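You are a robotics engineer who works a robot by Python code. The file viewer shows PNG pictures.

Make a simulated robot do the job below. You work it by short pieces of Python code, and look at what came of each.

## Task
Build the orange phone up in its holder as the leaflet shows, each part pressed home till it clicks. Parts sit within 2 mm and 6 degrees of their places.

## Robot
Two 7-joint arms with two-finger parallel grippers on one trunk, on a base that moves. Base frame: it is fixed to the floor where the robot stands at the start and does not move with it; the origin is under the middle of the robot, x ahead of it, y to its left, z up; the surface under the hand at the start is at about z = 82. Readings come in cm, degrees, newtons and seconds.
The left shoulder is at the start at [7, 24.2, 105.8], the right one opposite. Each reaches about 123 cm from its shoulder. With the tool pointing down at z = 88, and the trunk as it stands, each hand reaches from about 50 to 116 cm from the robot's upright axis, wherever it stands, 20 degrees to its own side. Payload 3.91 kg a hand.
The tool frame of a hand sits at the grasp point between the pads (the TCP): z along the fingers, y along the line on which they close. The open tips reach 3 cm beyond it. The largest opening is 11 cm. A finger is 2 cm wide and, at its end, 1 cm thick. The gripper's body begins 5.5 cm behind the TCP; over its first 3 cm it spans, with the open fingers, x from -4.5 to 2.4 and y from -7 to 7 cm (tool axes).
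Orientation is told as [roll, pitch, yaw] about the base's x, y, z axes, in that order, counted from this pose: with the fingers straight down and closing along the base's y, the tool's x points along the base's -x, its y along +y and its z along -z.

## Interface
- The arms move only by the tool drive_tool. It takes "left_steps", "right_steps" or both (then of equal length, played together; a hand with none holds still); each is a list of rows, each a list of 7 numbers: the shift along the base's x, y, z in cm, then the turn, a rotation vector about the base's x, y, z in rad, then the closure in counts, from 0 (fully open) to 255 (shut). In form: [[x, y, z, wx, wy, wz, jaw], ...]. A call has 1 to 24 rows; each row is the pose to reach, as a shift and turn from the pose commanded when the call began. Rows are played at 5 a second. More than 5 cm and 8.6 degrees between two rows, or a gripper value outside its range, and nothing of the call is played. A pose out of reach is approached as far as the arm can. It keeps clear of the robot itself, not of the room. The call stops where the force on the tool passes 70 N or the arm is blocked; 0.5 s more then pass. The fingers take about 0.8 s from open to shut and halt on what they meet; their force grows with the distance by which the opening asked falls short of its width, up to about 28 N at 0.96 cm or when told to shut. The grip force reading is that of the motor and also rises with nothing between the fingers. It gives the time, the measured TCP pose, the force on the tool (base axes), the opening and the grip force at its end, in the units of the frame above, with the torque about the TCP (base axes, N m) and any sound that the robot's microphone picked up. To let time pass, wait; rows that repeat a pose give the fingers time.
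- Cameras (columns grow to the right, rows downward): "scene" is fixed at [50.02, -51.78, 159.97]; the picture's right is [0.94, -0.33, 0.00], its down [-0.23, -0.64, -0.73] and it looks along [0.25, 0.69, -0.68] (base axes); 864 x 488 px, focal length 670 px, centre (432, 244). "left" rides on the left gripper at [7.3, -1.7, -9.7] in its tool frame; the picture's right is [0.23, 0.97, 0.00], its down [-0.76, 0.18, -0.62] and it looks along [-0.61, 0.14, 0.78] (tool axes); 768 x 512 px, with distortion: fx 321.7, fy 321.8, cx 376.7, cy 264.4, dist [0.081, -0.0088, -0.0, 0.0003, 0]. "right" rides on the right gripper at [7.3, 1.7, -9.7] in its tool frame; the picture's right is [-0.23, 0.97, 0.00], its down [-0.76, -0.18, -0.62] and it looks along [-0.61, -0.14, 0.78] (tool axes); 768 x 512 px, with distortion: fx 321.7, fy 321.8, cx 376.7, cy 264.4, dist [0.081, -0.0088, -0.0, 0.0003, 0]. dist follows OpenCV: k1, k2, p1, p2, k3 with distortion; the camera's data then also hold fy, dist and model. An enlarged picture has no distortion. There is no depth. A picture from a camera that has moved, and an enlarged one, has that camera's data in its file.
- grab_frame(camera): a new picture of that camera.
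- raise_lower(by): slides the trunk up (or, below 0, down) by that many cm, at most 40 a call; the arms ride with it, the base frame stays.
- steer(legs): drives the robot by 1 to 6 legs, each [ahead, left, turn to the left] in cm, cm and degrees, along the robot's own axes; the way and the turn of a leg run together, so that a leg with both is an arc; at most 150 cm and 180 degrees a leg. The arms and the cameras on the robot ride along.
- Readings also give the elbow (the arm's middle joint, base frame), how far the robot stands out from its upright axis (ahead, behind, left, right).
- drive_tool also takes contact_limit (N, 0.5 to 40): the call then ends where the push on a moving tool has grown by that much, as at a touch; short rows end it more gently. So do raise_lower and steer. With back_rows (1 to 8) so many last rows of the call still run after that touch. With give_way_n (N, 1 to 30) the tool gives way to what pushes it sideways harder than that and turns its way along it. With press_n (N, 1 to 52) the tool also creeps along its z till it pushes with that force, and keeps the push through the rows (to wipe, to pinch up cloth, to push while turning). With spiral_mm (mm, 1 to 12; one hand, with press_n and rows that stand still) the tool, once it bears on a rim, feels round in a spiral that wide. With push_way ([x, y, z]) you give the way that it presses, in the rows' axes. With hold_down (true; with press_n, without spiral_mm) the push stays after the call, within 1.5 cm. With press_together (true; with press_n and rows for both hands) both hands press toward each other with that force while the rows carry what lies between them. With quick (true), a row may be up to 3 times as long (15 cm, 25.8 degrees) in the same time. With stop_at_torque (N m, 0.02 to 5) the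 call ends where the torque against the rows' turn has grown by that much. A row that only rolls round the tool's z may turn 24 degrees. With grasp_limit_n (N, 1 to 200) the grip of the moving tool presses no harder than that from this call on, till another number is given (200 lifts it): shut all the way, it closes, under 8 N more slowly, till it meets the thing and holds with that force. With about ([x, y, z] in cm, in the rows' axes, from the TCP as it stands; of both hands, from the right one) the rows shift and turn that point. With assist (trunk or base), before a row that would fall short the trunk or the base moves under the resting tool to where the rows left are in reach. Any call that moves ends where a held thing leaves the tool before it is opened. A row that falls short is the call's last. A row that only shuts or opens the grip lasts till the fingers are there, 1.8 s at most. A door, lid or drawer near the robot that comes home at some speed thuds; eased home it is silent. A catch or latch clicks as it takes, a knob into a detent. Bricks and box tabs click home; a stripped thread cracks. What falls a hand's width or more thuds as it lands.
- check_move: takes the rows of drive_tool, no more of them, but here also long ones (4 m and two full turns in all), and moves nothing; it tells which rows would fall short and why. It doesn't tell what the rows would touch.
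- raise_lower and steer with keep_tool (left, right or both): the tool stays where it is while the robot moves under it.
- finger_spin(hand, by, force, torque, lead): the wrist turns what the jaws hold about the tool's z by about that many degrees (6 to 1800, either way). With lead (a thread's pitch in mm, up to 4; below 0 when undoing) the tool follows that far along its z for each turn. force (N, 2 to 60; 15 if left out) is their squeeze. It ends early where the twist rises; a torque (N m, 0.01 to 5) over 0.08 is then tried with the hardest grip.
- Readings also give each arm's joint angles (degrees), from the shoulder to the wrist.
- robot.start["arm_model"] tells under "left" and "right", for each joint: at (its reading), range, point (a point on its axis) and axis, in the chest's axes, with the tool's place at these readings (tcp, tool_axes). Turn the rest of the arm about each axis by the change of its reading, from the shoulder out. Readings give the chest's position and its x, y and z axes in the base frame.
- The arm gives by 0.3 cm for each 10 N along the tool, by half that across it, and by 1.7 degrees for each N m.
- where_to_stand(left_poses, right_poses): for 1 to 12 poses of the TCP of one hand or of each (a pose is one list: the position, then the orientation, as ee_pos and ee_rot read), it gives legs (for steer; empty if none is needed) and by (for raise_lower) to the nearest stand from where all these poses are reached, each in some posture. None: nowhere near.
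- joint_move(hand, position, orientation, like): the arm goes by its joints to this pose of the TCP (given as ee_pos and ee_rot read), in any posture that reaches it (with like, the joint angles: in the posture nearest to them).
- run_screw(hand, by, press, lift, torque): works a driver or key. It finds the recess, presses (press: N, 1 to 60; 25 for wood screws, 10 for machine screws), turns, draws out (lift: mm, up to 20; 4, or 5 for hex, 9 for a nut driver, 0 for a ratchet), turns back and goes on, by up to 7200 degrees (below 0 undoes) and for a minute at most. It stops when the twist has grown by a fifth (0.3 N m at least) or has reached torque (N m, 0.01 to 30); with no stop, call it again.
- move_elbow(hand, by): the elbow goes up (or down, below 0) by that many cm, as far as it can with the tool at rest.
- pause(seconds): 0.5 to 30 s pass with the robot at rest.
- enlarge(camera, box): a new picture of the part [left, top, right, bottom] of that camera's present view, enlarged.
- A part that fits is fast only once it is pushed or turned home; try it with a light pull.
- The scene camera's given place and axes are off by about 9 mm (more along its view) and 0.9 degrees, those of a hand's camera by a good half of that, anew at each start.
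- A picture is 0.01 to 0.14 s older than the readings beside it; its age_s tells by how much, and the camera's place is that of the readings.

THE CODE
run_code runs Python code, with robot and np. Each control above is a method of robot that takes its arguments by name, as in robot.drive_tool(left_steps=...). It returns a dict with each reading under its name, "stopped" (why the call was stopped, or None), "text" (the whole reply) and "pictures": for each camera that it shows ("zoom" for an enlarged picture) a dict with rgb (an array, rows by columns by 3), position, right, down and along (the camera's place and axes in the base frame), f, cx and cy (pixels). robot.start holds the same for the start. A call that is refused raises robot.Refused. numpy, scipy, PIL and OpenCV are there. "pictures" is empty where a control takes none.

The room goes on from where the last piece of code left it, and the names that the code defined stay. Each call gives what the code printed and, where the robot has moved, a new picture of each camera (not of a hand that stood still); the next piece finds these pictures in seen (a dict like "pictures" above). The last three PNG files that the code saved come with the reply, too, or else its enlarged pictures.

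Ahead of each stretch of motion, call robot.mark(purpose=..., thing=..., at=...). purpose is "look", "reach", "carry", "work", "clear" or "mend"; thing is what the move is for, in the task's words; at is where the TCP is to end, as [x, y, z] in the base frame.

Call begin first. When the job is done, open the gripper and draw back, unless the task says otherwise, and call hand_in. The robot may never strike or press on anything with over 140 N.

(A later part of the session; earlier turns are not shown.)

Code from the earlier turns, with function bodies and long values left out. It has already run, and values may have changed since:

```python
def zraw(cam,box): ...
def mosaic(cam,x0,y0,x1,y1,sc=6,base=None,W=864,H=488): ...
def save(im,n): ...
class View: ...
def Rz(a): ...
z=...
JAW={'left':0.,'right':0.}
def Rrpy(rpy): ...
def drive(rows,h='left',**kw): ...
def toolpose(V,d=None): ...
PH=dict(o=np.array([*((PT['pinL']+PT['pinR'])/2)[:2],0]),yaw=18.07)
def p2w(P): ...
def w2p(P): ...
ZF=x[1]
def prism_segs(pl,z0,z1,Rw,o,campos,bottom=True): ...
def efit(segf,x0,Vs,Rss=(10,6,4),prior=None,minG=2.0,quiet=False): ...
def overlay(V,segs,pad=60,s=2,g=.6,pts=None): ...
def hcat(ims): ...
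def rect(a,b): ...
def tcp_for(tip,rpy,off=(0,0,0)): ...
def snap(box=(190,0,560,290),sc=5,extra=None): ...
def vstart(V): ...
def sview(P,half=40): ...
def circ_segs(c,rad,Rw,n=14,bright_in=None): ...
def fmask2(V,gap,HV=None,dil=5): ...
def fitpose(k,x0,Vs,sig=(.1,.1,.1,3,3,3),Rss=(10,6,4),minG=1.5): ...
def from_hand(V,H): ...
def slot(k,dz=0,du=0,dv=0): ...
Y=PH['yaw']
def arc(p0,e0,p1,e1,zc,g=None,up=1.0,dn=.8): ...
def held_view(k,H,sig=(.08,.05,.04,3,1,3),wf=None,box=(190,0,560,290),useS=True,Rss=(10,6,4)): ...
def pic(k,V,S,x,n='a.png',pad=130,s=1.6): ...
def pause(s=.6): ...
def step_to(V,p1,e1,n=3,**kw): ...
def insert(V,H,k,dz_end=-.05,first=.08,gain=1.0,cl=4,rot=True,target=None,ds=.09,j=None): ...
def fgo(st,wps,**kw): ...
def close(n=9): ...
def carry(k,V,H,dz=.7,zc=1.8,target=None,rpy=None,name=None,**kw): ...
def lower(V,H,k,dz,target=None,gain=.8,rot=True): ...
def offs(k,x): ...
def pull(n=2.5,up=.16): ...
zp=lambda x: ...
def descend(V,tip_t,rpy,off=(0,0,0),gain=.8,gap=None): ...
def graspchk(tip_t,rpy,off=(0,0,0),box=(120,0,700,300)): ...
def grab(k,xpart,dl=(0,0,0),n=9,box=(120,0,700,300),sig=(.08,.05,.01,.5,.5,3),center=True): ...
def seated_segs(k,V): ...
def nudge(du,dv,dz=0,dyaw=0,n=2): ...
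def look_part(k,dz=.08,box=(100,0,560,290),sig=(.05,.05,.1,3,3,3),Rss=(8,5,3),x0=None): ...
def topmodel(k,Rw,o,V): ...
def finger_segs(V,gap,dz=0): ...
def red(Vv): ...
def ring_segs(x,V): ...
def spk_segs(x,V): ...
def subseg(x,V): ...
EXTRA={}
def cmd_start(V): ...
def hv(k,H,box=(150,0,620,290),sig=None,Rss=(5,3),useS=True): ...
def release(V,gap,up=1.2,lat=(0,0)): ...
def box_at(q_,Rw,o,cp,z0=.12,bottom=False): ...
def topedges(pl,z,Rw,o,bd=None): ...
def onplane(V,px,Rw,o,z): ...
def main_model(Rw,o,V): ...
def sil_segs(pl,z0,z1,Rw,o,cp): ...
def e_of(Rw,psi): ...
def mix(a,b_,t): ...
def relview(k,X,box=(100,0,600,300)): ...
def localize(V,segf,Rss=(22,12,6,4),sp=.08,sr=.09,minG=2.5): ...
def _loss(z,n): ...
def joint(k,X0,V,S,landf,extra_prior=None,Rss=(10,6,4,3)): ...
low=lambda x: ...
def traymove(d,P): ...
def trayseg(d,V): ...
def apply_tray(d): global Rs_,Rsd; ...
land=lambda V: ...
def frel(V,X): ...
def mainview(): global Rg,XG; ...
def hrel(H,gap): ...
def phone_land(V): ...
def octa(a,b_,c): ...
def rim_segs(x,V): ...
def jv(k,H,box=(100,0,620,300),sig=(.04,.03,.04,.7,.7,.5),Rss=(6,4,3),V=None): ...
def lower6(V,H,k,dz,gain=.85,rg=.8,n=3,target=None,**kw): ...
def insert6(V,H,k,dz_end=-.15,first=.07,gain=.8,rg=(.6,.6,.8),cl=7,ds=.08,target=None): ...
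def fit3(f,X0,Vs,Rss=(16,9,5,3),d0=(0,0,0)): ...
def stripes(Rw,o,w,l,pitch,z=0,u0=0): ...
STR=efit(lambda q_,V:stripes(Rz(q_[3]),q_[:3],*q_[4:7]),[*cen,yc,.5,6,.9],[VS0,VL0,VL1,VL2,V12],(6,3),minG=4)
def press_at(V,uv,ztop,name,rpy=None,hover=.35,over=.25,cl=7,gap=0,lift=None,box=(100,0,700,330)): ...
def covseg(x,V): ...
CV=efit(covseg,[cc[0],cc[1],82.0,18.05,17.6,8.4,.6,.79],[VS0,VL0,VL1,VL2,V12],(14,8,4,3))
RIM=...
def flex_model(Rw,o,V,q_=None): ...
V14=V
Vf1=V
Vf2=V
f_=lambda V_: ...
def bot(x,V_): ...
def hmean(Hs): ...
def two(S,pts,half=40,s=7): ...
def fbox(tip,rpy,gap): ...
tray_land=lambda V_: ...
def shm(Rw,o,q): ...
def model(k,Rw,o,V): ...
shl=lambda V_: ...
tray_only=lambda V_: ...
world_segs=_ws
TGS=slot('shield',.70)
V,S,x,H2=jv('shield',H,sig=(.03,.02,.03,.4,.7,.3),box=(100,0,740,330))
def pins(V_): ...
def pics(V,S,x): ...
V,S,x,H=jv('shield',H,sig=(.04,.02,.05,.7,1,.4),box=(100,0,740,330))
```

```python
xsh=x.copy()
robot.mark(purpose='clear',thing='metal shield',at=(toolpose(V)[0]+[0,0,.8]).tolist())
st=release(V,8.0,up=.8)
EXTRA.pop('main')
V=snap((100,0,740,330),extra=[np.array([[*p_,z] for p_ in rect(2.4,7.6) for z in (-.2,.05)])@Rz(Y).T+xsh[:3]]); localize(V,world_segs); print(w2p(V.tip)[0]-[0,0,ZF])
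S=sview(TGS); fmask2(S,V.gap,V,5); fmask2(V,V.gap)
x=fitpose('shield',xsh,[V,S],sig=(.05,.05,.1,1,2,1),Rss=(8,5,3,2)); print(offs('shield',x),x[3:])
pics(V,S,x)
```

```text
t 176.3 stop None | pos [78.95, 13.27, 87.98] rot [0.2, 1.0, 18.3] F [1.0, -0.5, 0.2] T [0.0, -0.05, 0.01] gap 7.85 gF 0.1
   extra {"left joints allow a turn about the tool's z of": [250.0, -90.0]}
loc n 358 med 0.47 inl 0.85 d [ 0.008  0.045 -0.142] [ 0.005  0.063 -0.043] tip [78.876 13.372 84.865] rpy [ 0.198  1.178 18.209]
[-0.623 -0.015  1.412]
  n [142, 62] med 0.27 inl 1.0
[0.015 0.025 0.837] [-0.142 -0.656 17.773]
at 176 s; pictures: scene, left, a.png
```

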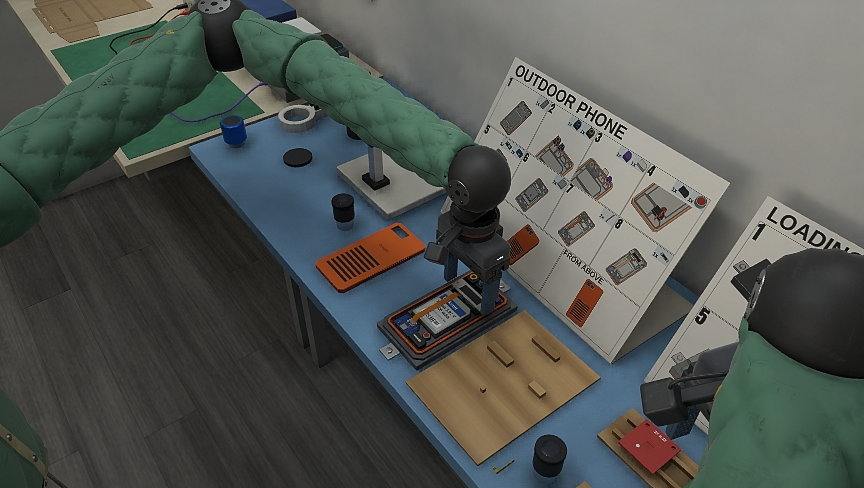

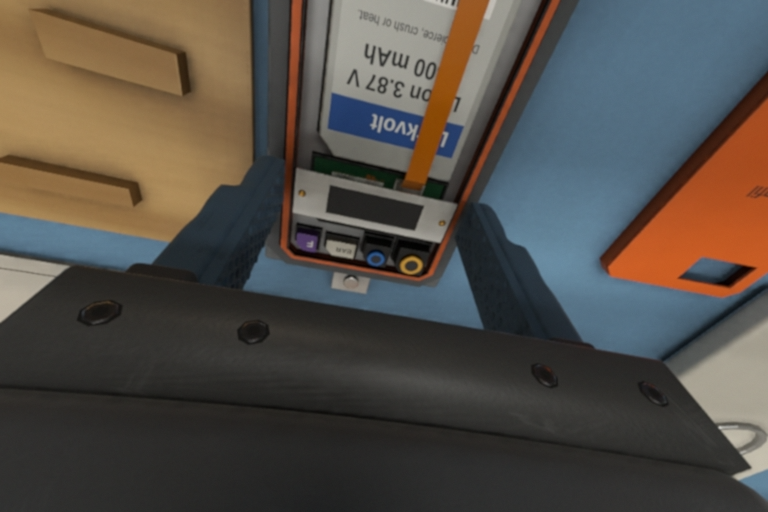

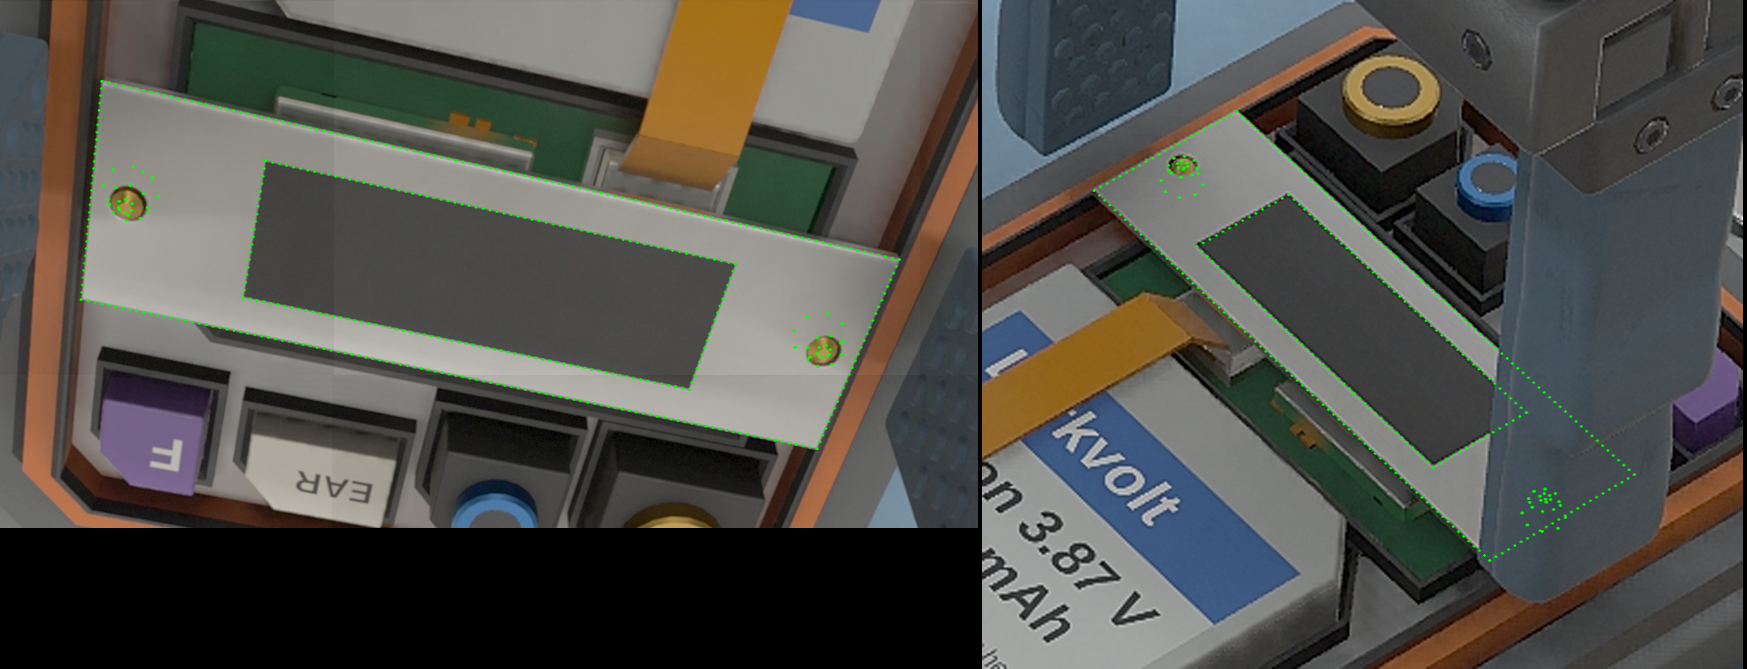

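```python
xsh=x.copy()
p0,e0=vstart(V); rp=[0,0,Y]; p1=tcp_for(p2w([.08,0,ZF+1.25])[0],rp)
robot.mark(purpose='work',thing='metal shield',at=(p1-[0,0,.53]).tolist())
r=fgo((p0,e0),[(mix(p0,p1,.3)*[1,1,0]+[0,0,p0[2]],mix(e0,np.array(rp),.3),3.4),(p1,rp,3.4)],n=4,grasp_limit_n=200)
shull=[np.array([[*p_,z] for p_ in rect(2.4,7.6) for z in (-.2,.05)])@Rz(Y).T+xsh[:3]]
V=snap((100,0,740,330),extra=shull); localize(V,world_segs); t=w2p(V.tip)[0]-[0,0,ZF]; print(t)
if V.gap<3.7 and np.abs(t-[.08,0,1.25]).max()<.25:
    d=Rz(Y)@[*((np.array([.08,0])-t[:2])*.7),0]; tot=.72-.25-t[2]
    zs=np.linspace(0,tot,int(np.ceil(-tot/.1))+1)[1:]
    r=drive([[float(d[0]),float(d[1]),float(z),0,0,0,JAW['left']] for z in zs],contact_limit=8)
    V=snap((100,0,740,330),extra=shull); localize(V,world_segs); print(w2p(V.tip)[0]-[0,0,ZF])
    S=sview(TGS); fmask2(S,V.gap,V,5); fmask2(V,V.gap)
    x=fitpose('shield',xsh-[0,0,.08,0,0,0],[V,S],sig=(.05,.05,.1,1,2,1),Rss=(8,5,3,2)); print(offs('shield',x),x[3:])
    pics(V,S,x)
```

```text
t 177.4 stop None | pos [79.57, 13.65, 87.89] rot [0.1, 0.0, 18.4] F [0.7, 0.4, 0.0] T [0.0, -0.03, 0.0] gap 3.29 gF 0.1
   extra {"left joints allow a turn about the tool's z of": [250.0, -90.0]}
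loc n 254 med 0.53 inl 0.83 d [-0.057  0.142 -0.145] [-0.044  0.015 -0.022] tip [79.564 13.565 84.651] rpy [ 0.071 -0.008 18.161]
[ 0.09  -0.044  1.198]
t 179.2 stop None | pos [79.43, 13.63, 87.44] rot [0.0, -0.1, 18.4] F [2.5, 0.3, 5.5] T [0.01, -0.02, 0.03] gap 3.29 gF 0.0
   extra {"left joints allow a turn about the tool's z of": [250.0, -90.0], 'heard': 'snap'}
   !! heard: snap
loc n 259 med 0.54 inl 0.84 d [-0.011  0.04  -0.047] [0.067 0.075 0.034] tip [79.563 13.683 84.175] rpy [-0.05  -0.093 18.144]
[0.126 0.068 0.722]
  n [86, 42] med 0.25 inl 0.99
[0.024 0.011 0.729] [-0.355 -0.896 17.68 ]
at 179 s; pictures: scene, left, a.png
```

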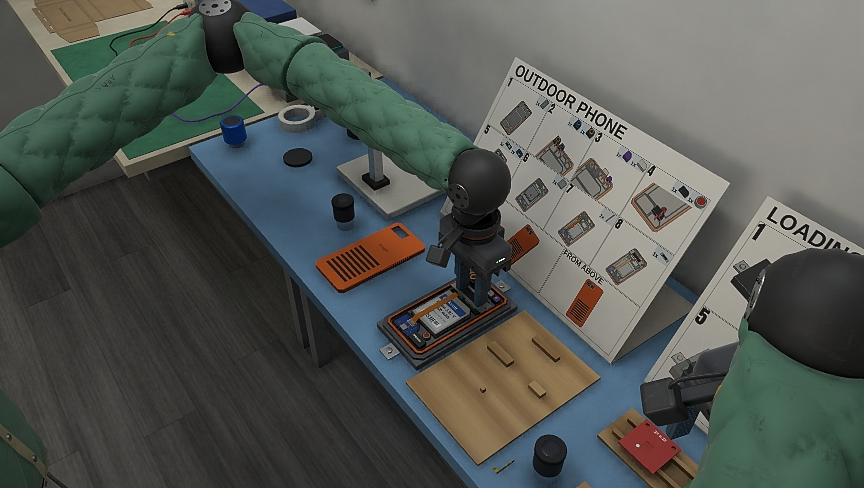

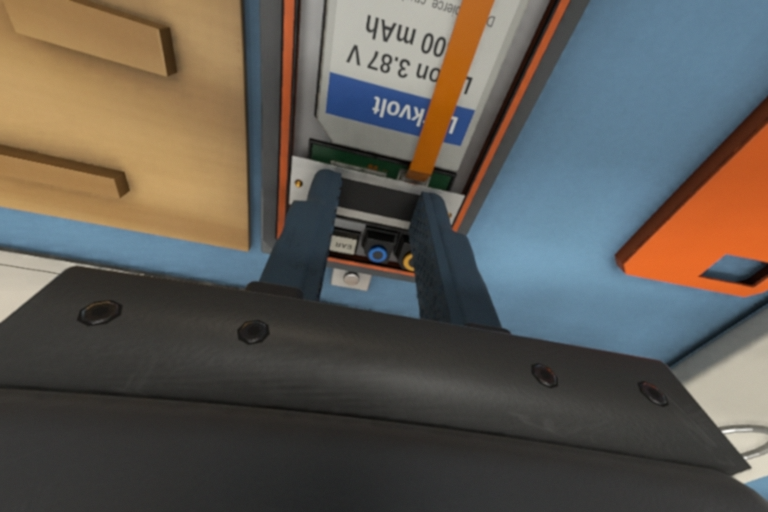

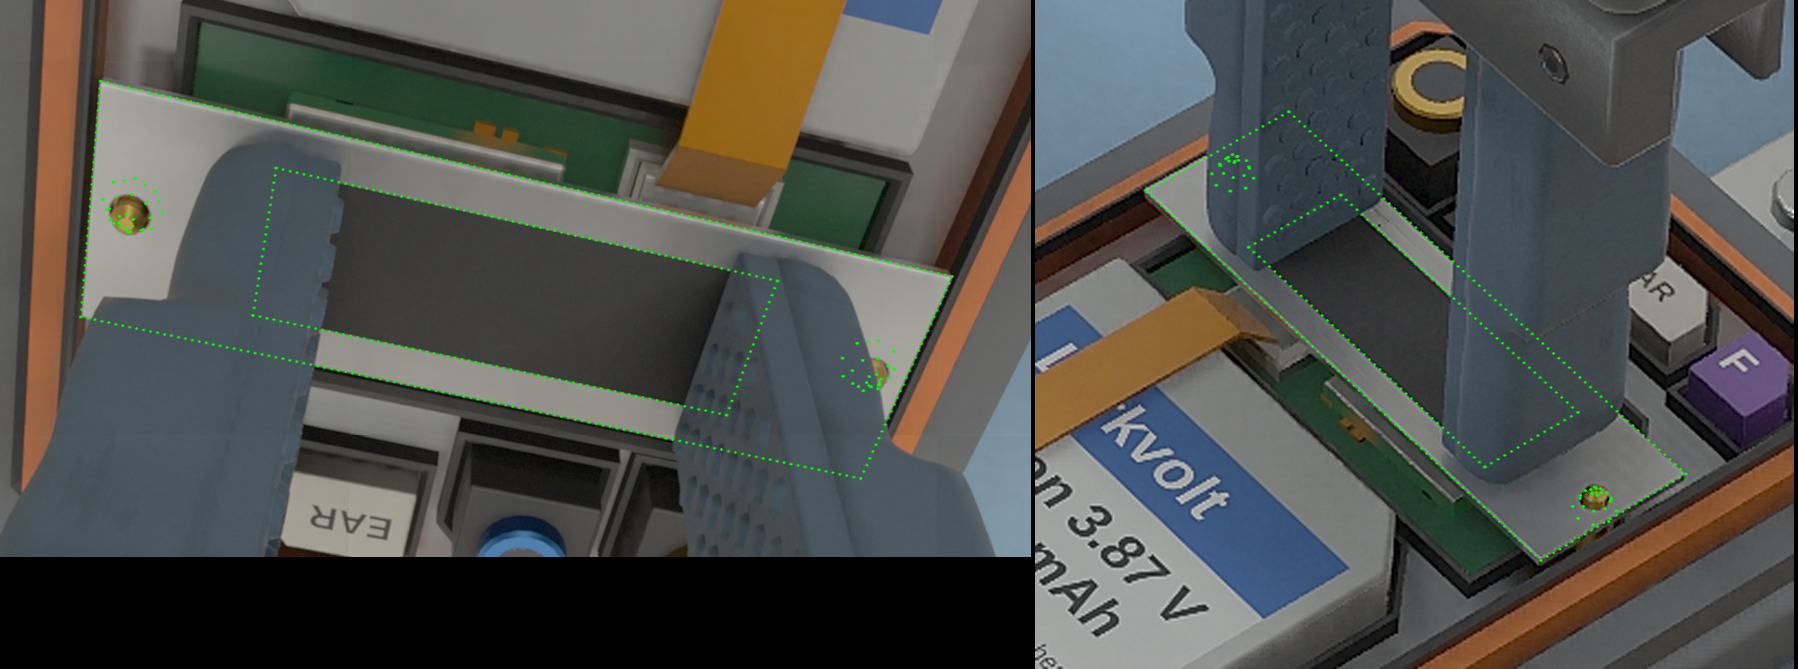

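```python
xsh=np.r_[x[:3],0,0,x[5]]; EXTRA['shield']=lambda V_:model('shield',Rz(xsh[5]),xsh[:3],V_)
print(CV,STR,RIM)
Sc=sview(np.r_[CV[:2],82.5])
save(overlay(Sc,covseg(CV,Sc)+EXTRA['str'](Sc),40,2),'a.png')
```

```text
(cam, x0, y0, x1, y1, sc=6, base=None, W=864, H=488)
[67.479 29.19  81.836 17.986 17.423  8.419  0.593  0.889] [64.048 28.071 82.782 18.035  0.502  6.038  0.902] [-4.617  0.004 17.58   8.433  0.604  0.407]
at 179 s; pictures: a.png
```

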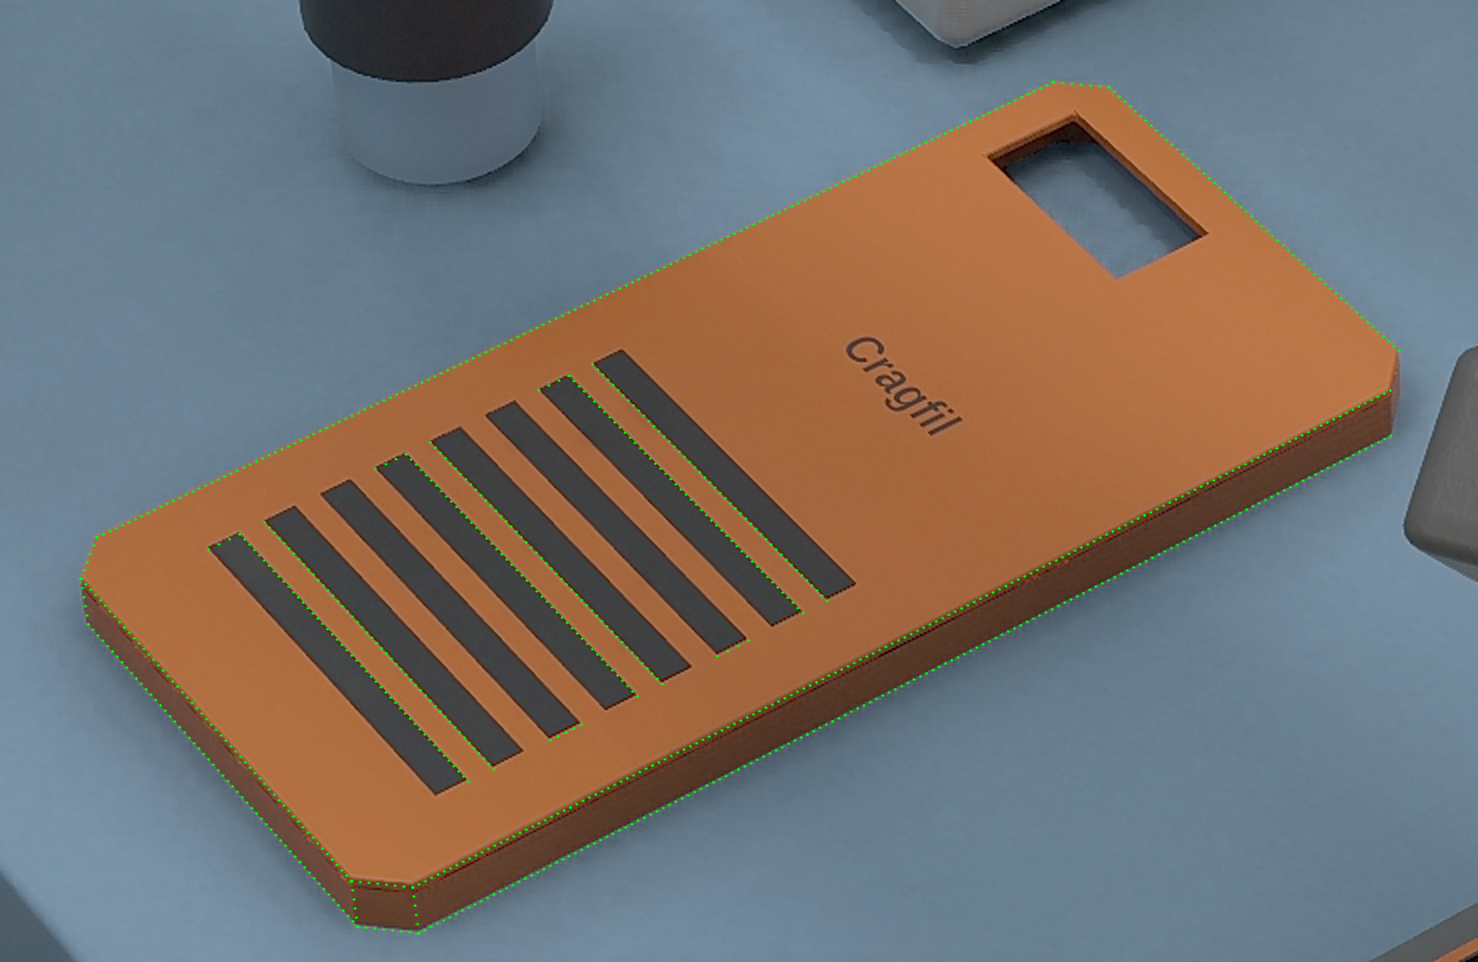

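```python
rpyC=[0,0,18.02]; tipC=np.r_[CV[:2],82.27]
robot.mark(purpose='reach',thing='back cover',at=tcp_for(tipC,rpyC).tolist())
p0,e0=cmd_start(V); p1=tcp_for(tipC+[0,0,1.2],rpyC)
w_=arc(p0,e0,p1,rpyC,p0[2]+2.0,up=1.1,dn=1.0); w_[2]=(w_[2][0],w_[2][1],6.5); w_[3]=(w_[3][0],w_[3][1],9.7)
r=fgo((p0,e0),w_,v=2.0)
V,err=graspchk(tipC,rpyC,box=(0,0,760,330)); Vc1=V
save(overlay(V,world_segs(V)+covseg(CV,V)+finger_segs(V,V.gap,-err[2]),10,.45),'a.png')
Sp=sview(p2w([-4.6,0,ZF+.3])[0])
save(overlay(Sp,EXTRA['rim'](Sp),60,2),'b.png')
```

```text
t 183.0 stop None | pos [67.58, 29.23, 86.61] rot [0.1, 0.2, 17.8] F [0.5, -0.1, 0.2] T [-0.01, 0.02, 0.03] gap 9.3 gF 0.1
   extra {"left joints allow a turn about the tool's z of": [240.0, -90.0]}
loc n 105 med 0.39 inl 1.0 d [-0.023  0.015 -0.044] [ 0.003  0.036 -0.138] tip [67.541 29.231 83.466] rpy [ 0.005  0.205 17.838]
err [0.072 0.02  1.196]
at 183 s; pictures: scene, left, a.png, b.png
```

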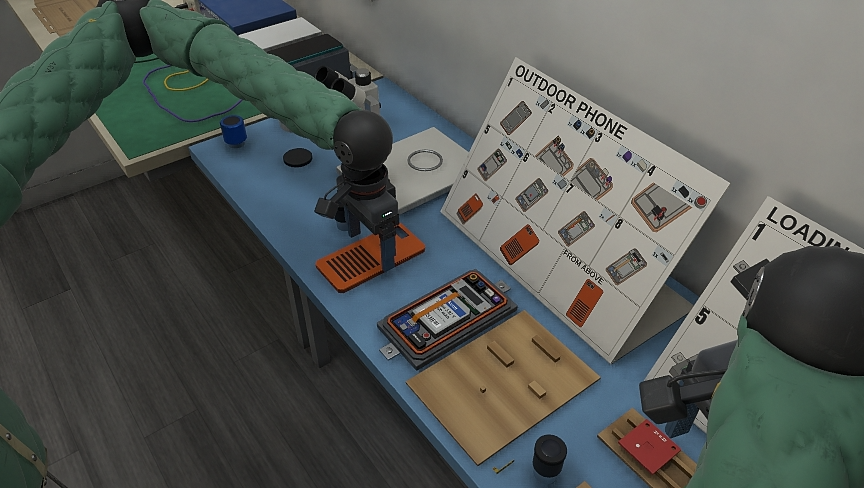

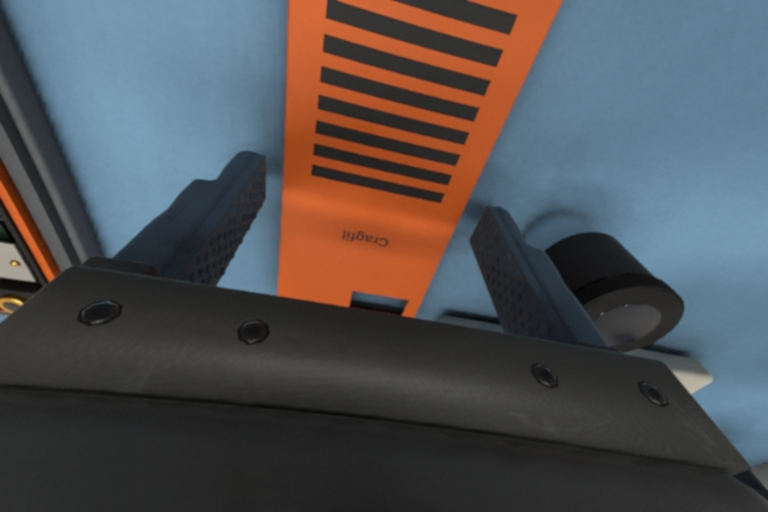

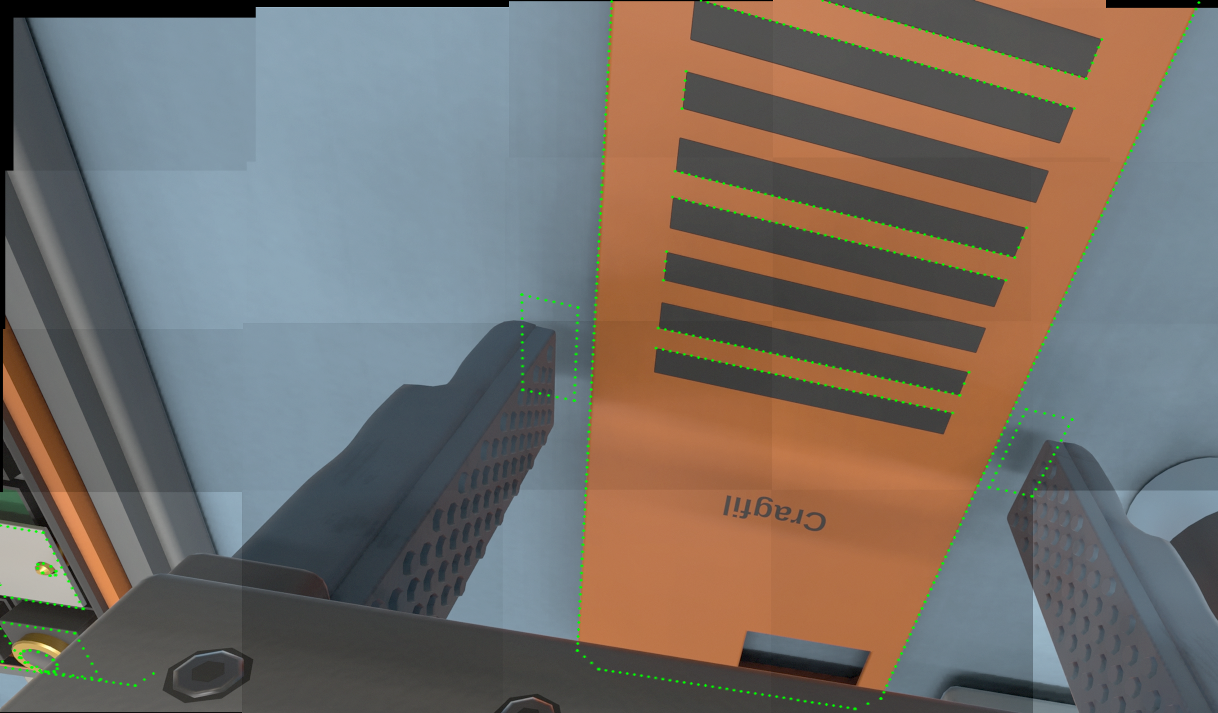

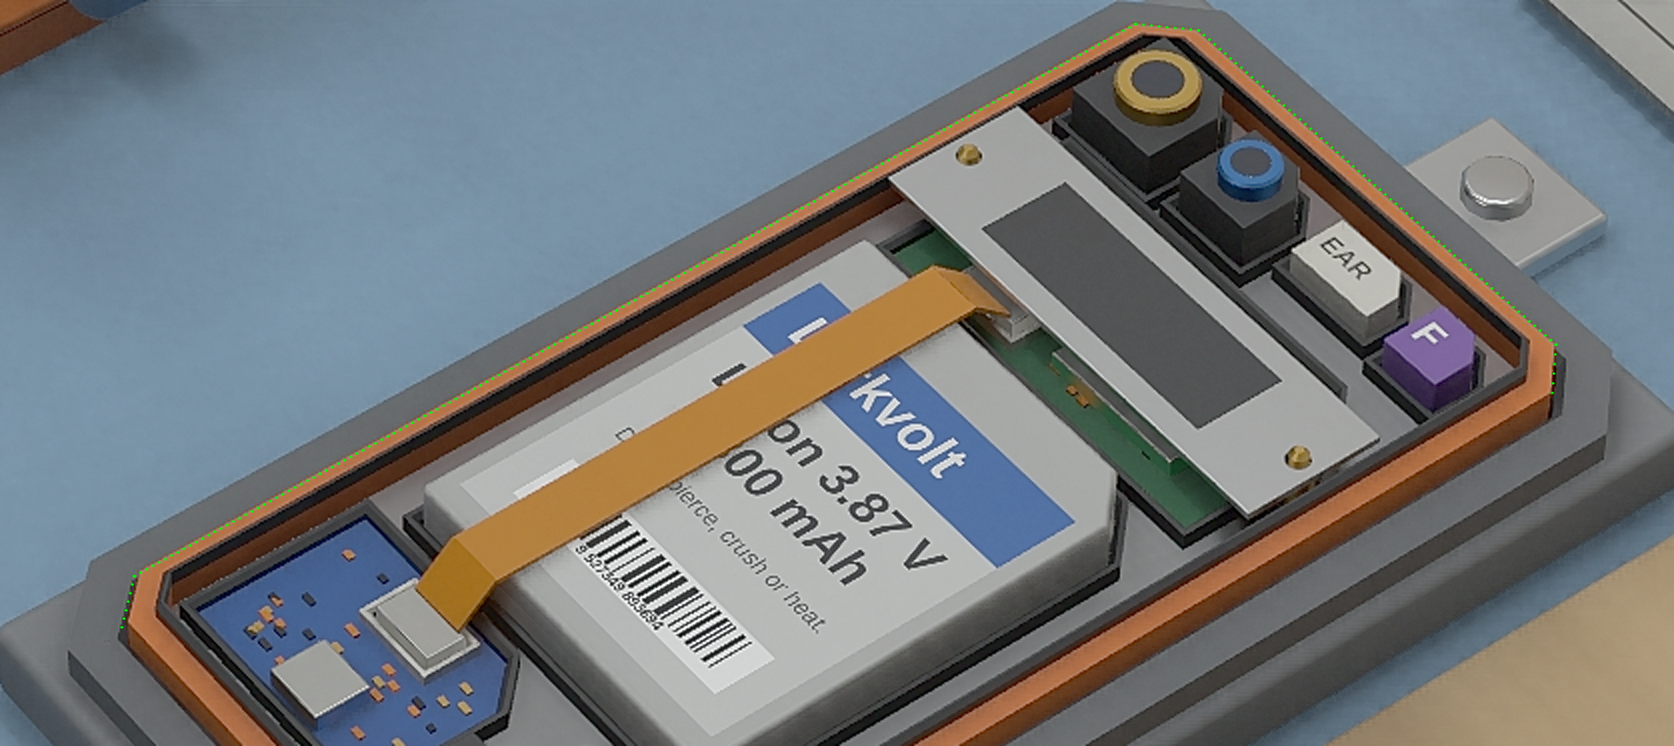

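```python
pm=mosaic('scene',372,262,522,372,sc=6)
print(type(pm))
Sm=pm if isinstance(pm,View) else View('scene',pm)
def rimf(x,V_): return topedges(octa(*x[2:5])+x[:2],x[5],Rz(Y+x[6]),np.r_[PH['o'][:2],ZF])
for vv in ([Sm],[Sm,Vf1,Vf2,V14]):
    rq=efit(rimf,np.r_[RIM,0],vv,(5,3,2),prior=lambda x:np.repeat((x[5:6]-.4)/.02,4)); print(rq)
save(overlay(Sm,rimf(rq,Sm),40,2),'a.png')
z=zraw('scene',[590,235,670,295]); save(z['rgb'],'b.png')
z=zraw('scene',[440,180,620,335]); save(z['rgb'],'c.png')
```

```text
<class 'tuple'>
Traceback (most recent call last):
  File "code118", line 3, in <module>
    Sm=pm if isinstance(pm,View) else View('scene',pm)
                                      ~~~~^^^^^^^^^^^^
  File "code7", line 4, in __init__
    s.cam=cam; s.pos=np.array(p['position'],float); R=np.array([p['right'],p['down'],p['along']],float)
                              ~^^^^^^^^^^^^
TypeError: tuple indices must be integers or slices, not str
at 183 s; pictures: 2213_zoom.png, 2214_zoom.png, 2215_zoom.png
```

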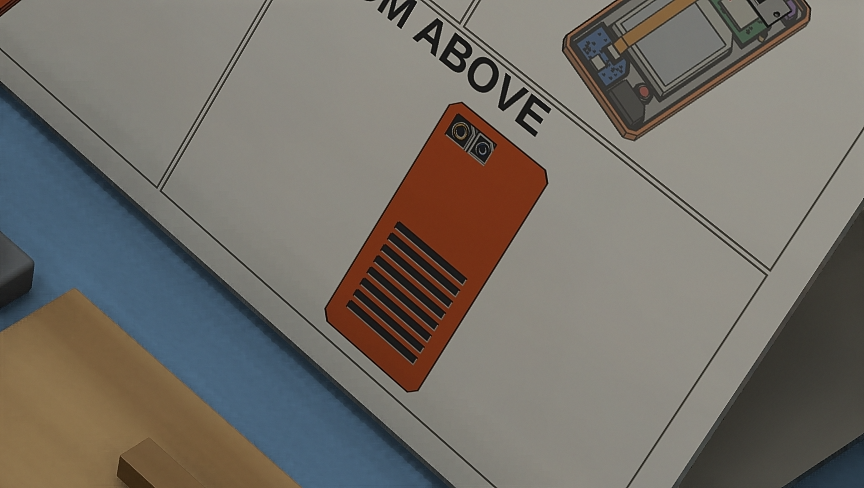

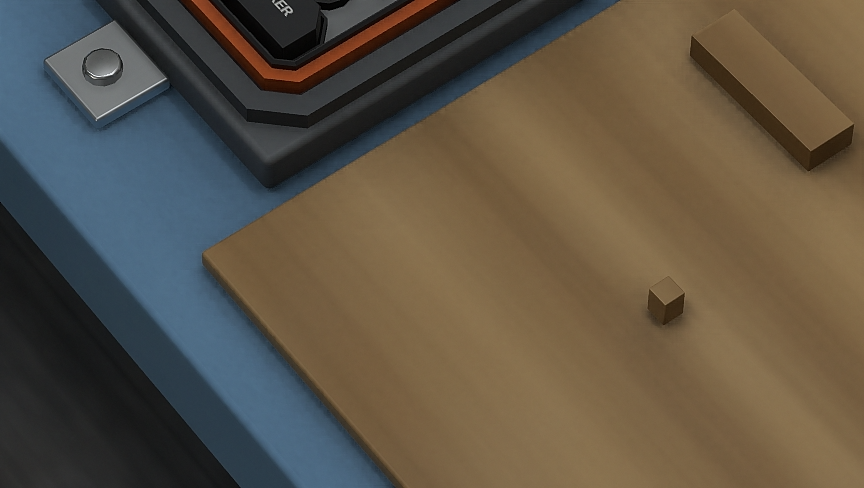

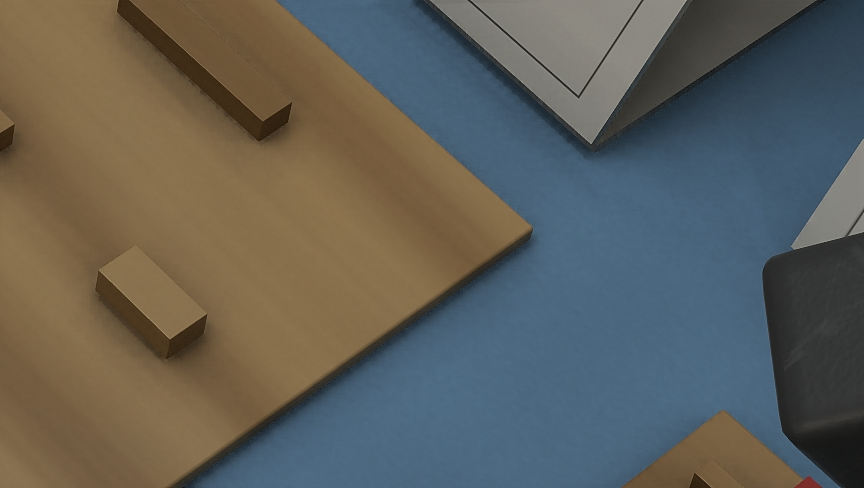

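```python
Sa=sview(p2w([-1.5,0,ZF+.3])[0]); Sb=sview(p2w([-8.5,0,ZF+.3])[0])
def rimf(x,V_): return topedges(octa(*x[2:5])+x[:2],x[5],Rz(Y+x[6]),np.r_[PH['o'][:2],ZF])
for vv in ([Sa,Sb,Vf1,Vf2,V14],[Sa,Sb]):
    rq=efit(rimf,np.r_[RIM,0],vv,(5,3,2),prior=lambda x:np.repeat((x[5:6]-.4)/.02,4)); print(rq)
save(hcat([overlay(Sa,rimf(rq,Sa),40,1.3),overlay(Sb,rimf(rq,Sb),40,1.3)]),'a.png')
z=zraw('scene',[580,235,680,295]); save(z['rgb'],'b.png')
z=zraw('scene',[535,200,635,256]); save(z['rgb'],'c.png')
```

```text
n [52, 50, 31, 23, 14] med 0.13 inl 0.95
[-4.577  0.004 17.452  8.43   0.603  0.431 -0.021]
  n [52, 50] med 0.04 inl 1.0
[-4.564  0.029 17.448  8.441  0.606  0.4   -0.022]
at 183 s; pictures: a.png, b.png, c.png
```

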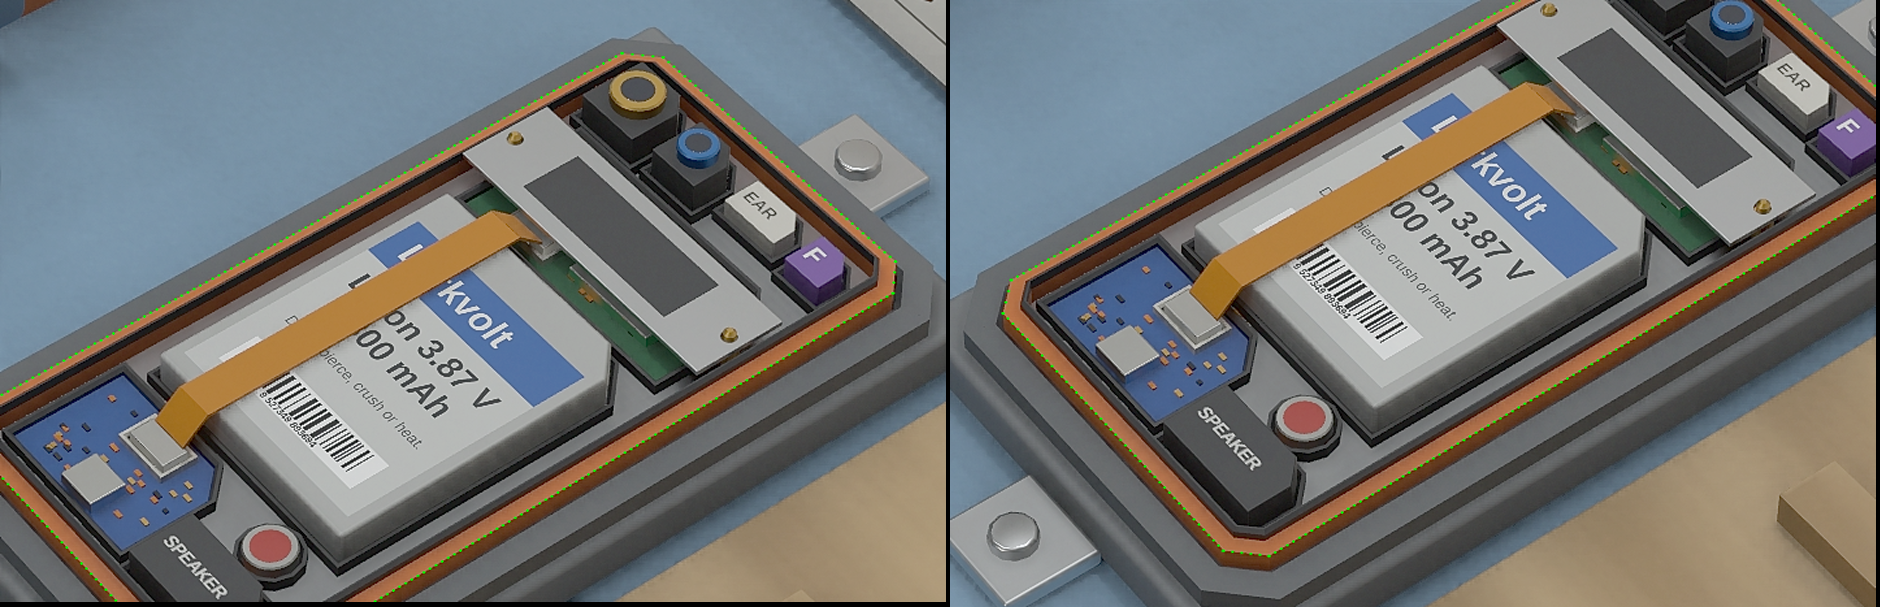

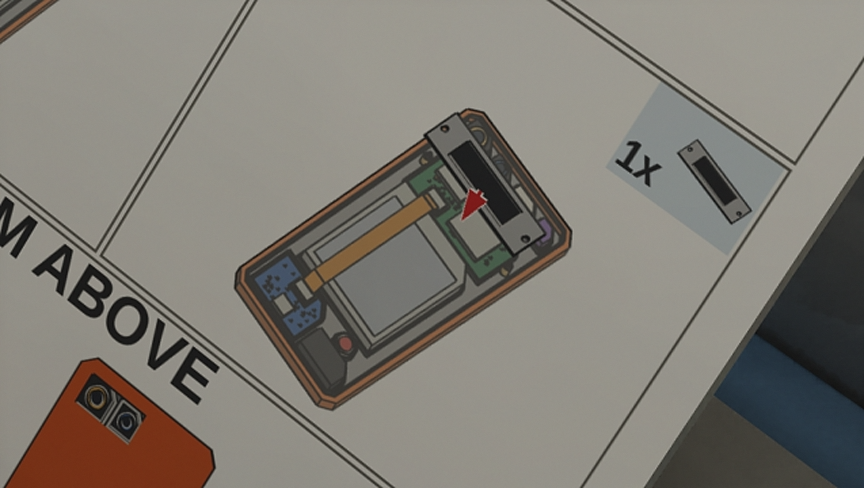

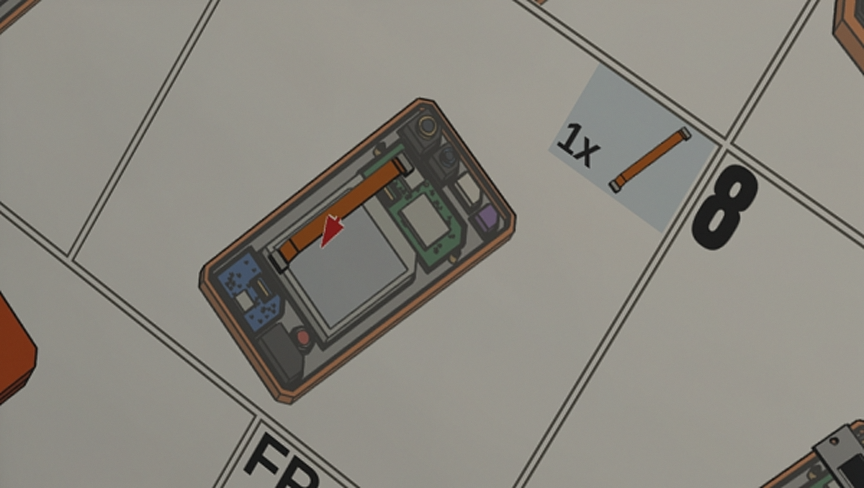

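```python
RIM=np.array([-4.572,.012,17.45,8.435,.605,.41]); 
def covm(Rw,o,V_,q,sub=False):
    L,W,c,h,su,sv,sz,wu,wv,wa,wb=q
    st_=stripes(Rw,o+Rw@[0,sv,0],*STR[4:7],z=sz,u0=su)
    out=[]
    for s_ in prism_segs(octa(L,W,c),0,h,Rw,o,V_.pose()[1]):
        out.append(s_)
    res=[]
    for i,s_ in enumerate(out):
        n_=4 if (i//3 in (2,6) and i%3<2) else 2 if (i//3 in (0,4) and i%3<2) else 1
        res+=[None if s_ is None else (mix(s_[0],s_[1],j/n_),mix(s_[0],s_[1],(j+1)/n_),None) for j in range(n_)]
    return res+st_+topedges(rect(wa,wb)+[wu,wv],h,Rw,o)
descend(V,tipC,rpyC)
V,err=graspchk(tipC,rpyC,box=(0,0,760,330)); Vc2=V
q0=np.r_[CV[:4],17.44,8.43,.6,.94,-3.6,0,.95,7.2,1.68,1.6,3.4]
q=efit(lambda x,V_:covm(Rz(x[3]),x[:3],V_,x[4:]),q0,[Sc],(6,3,2),prior=lambda x:np.repeat(np.r_[x[2]-81.836,x[10]-x[7]-.01]/.005,4)); print(q)
q=efit(lambda x,V_:covm(Rz(x[3]),x[:3],V_,x[4:]),q,[Sc,Sc,Vc1,Vc2,Vf1,Vf2],(5,3,2)); print(q)
save(overlay(Sc,covm(Rz(q[3]),q[:3],Sc,q[4:]),40,2),'a.png')
save(overlay(V,covm(Rz(q[3]),q[:3],V,q[4:]),40,.6),'b.png')
```

```text
t 184.0 stop None | pos [67.35, 29.05, 85.25] rot [-0.3, -0.2, 18.4] F [0.8, 0.2, -0.3] T [0.01, 0.0, 0.0] gap 9.3 gF 0.0
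   extra {"left joints allow a turn about the tool's z of": [240.0, -90.0]}
loc n 108 med 0.43 inl 1.0 d [0.043 0.014 0.02 ] [ 0.059  0.137 -0.036] tip [67.457 29.123 82.241] rpy [-0.298 -0.042 18.36 ]
err [-0.042 -0.057 -0.029]
  n [510] med 0.08 inl 1.0
[67.471 29.198 81.836 17.91  17.407  8.396  0.6    0.911 -3.583  0.039  0.921  7.167  1.727  1.638  3.379]
  n [508, 508, 420, 354, 385, 320] med 0.21 inl 0.94
[67.467 29.178 81.857 18.008 17.397  8.398  0.616  0.892 -3.596  0.011  0.942  7.172  1.71   1.636  3.334]
at 184 s; pictures: scene, left, a.png, b.png
```

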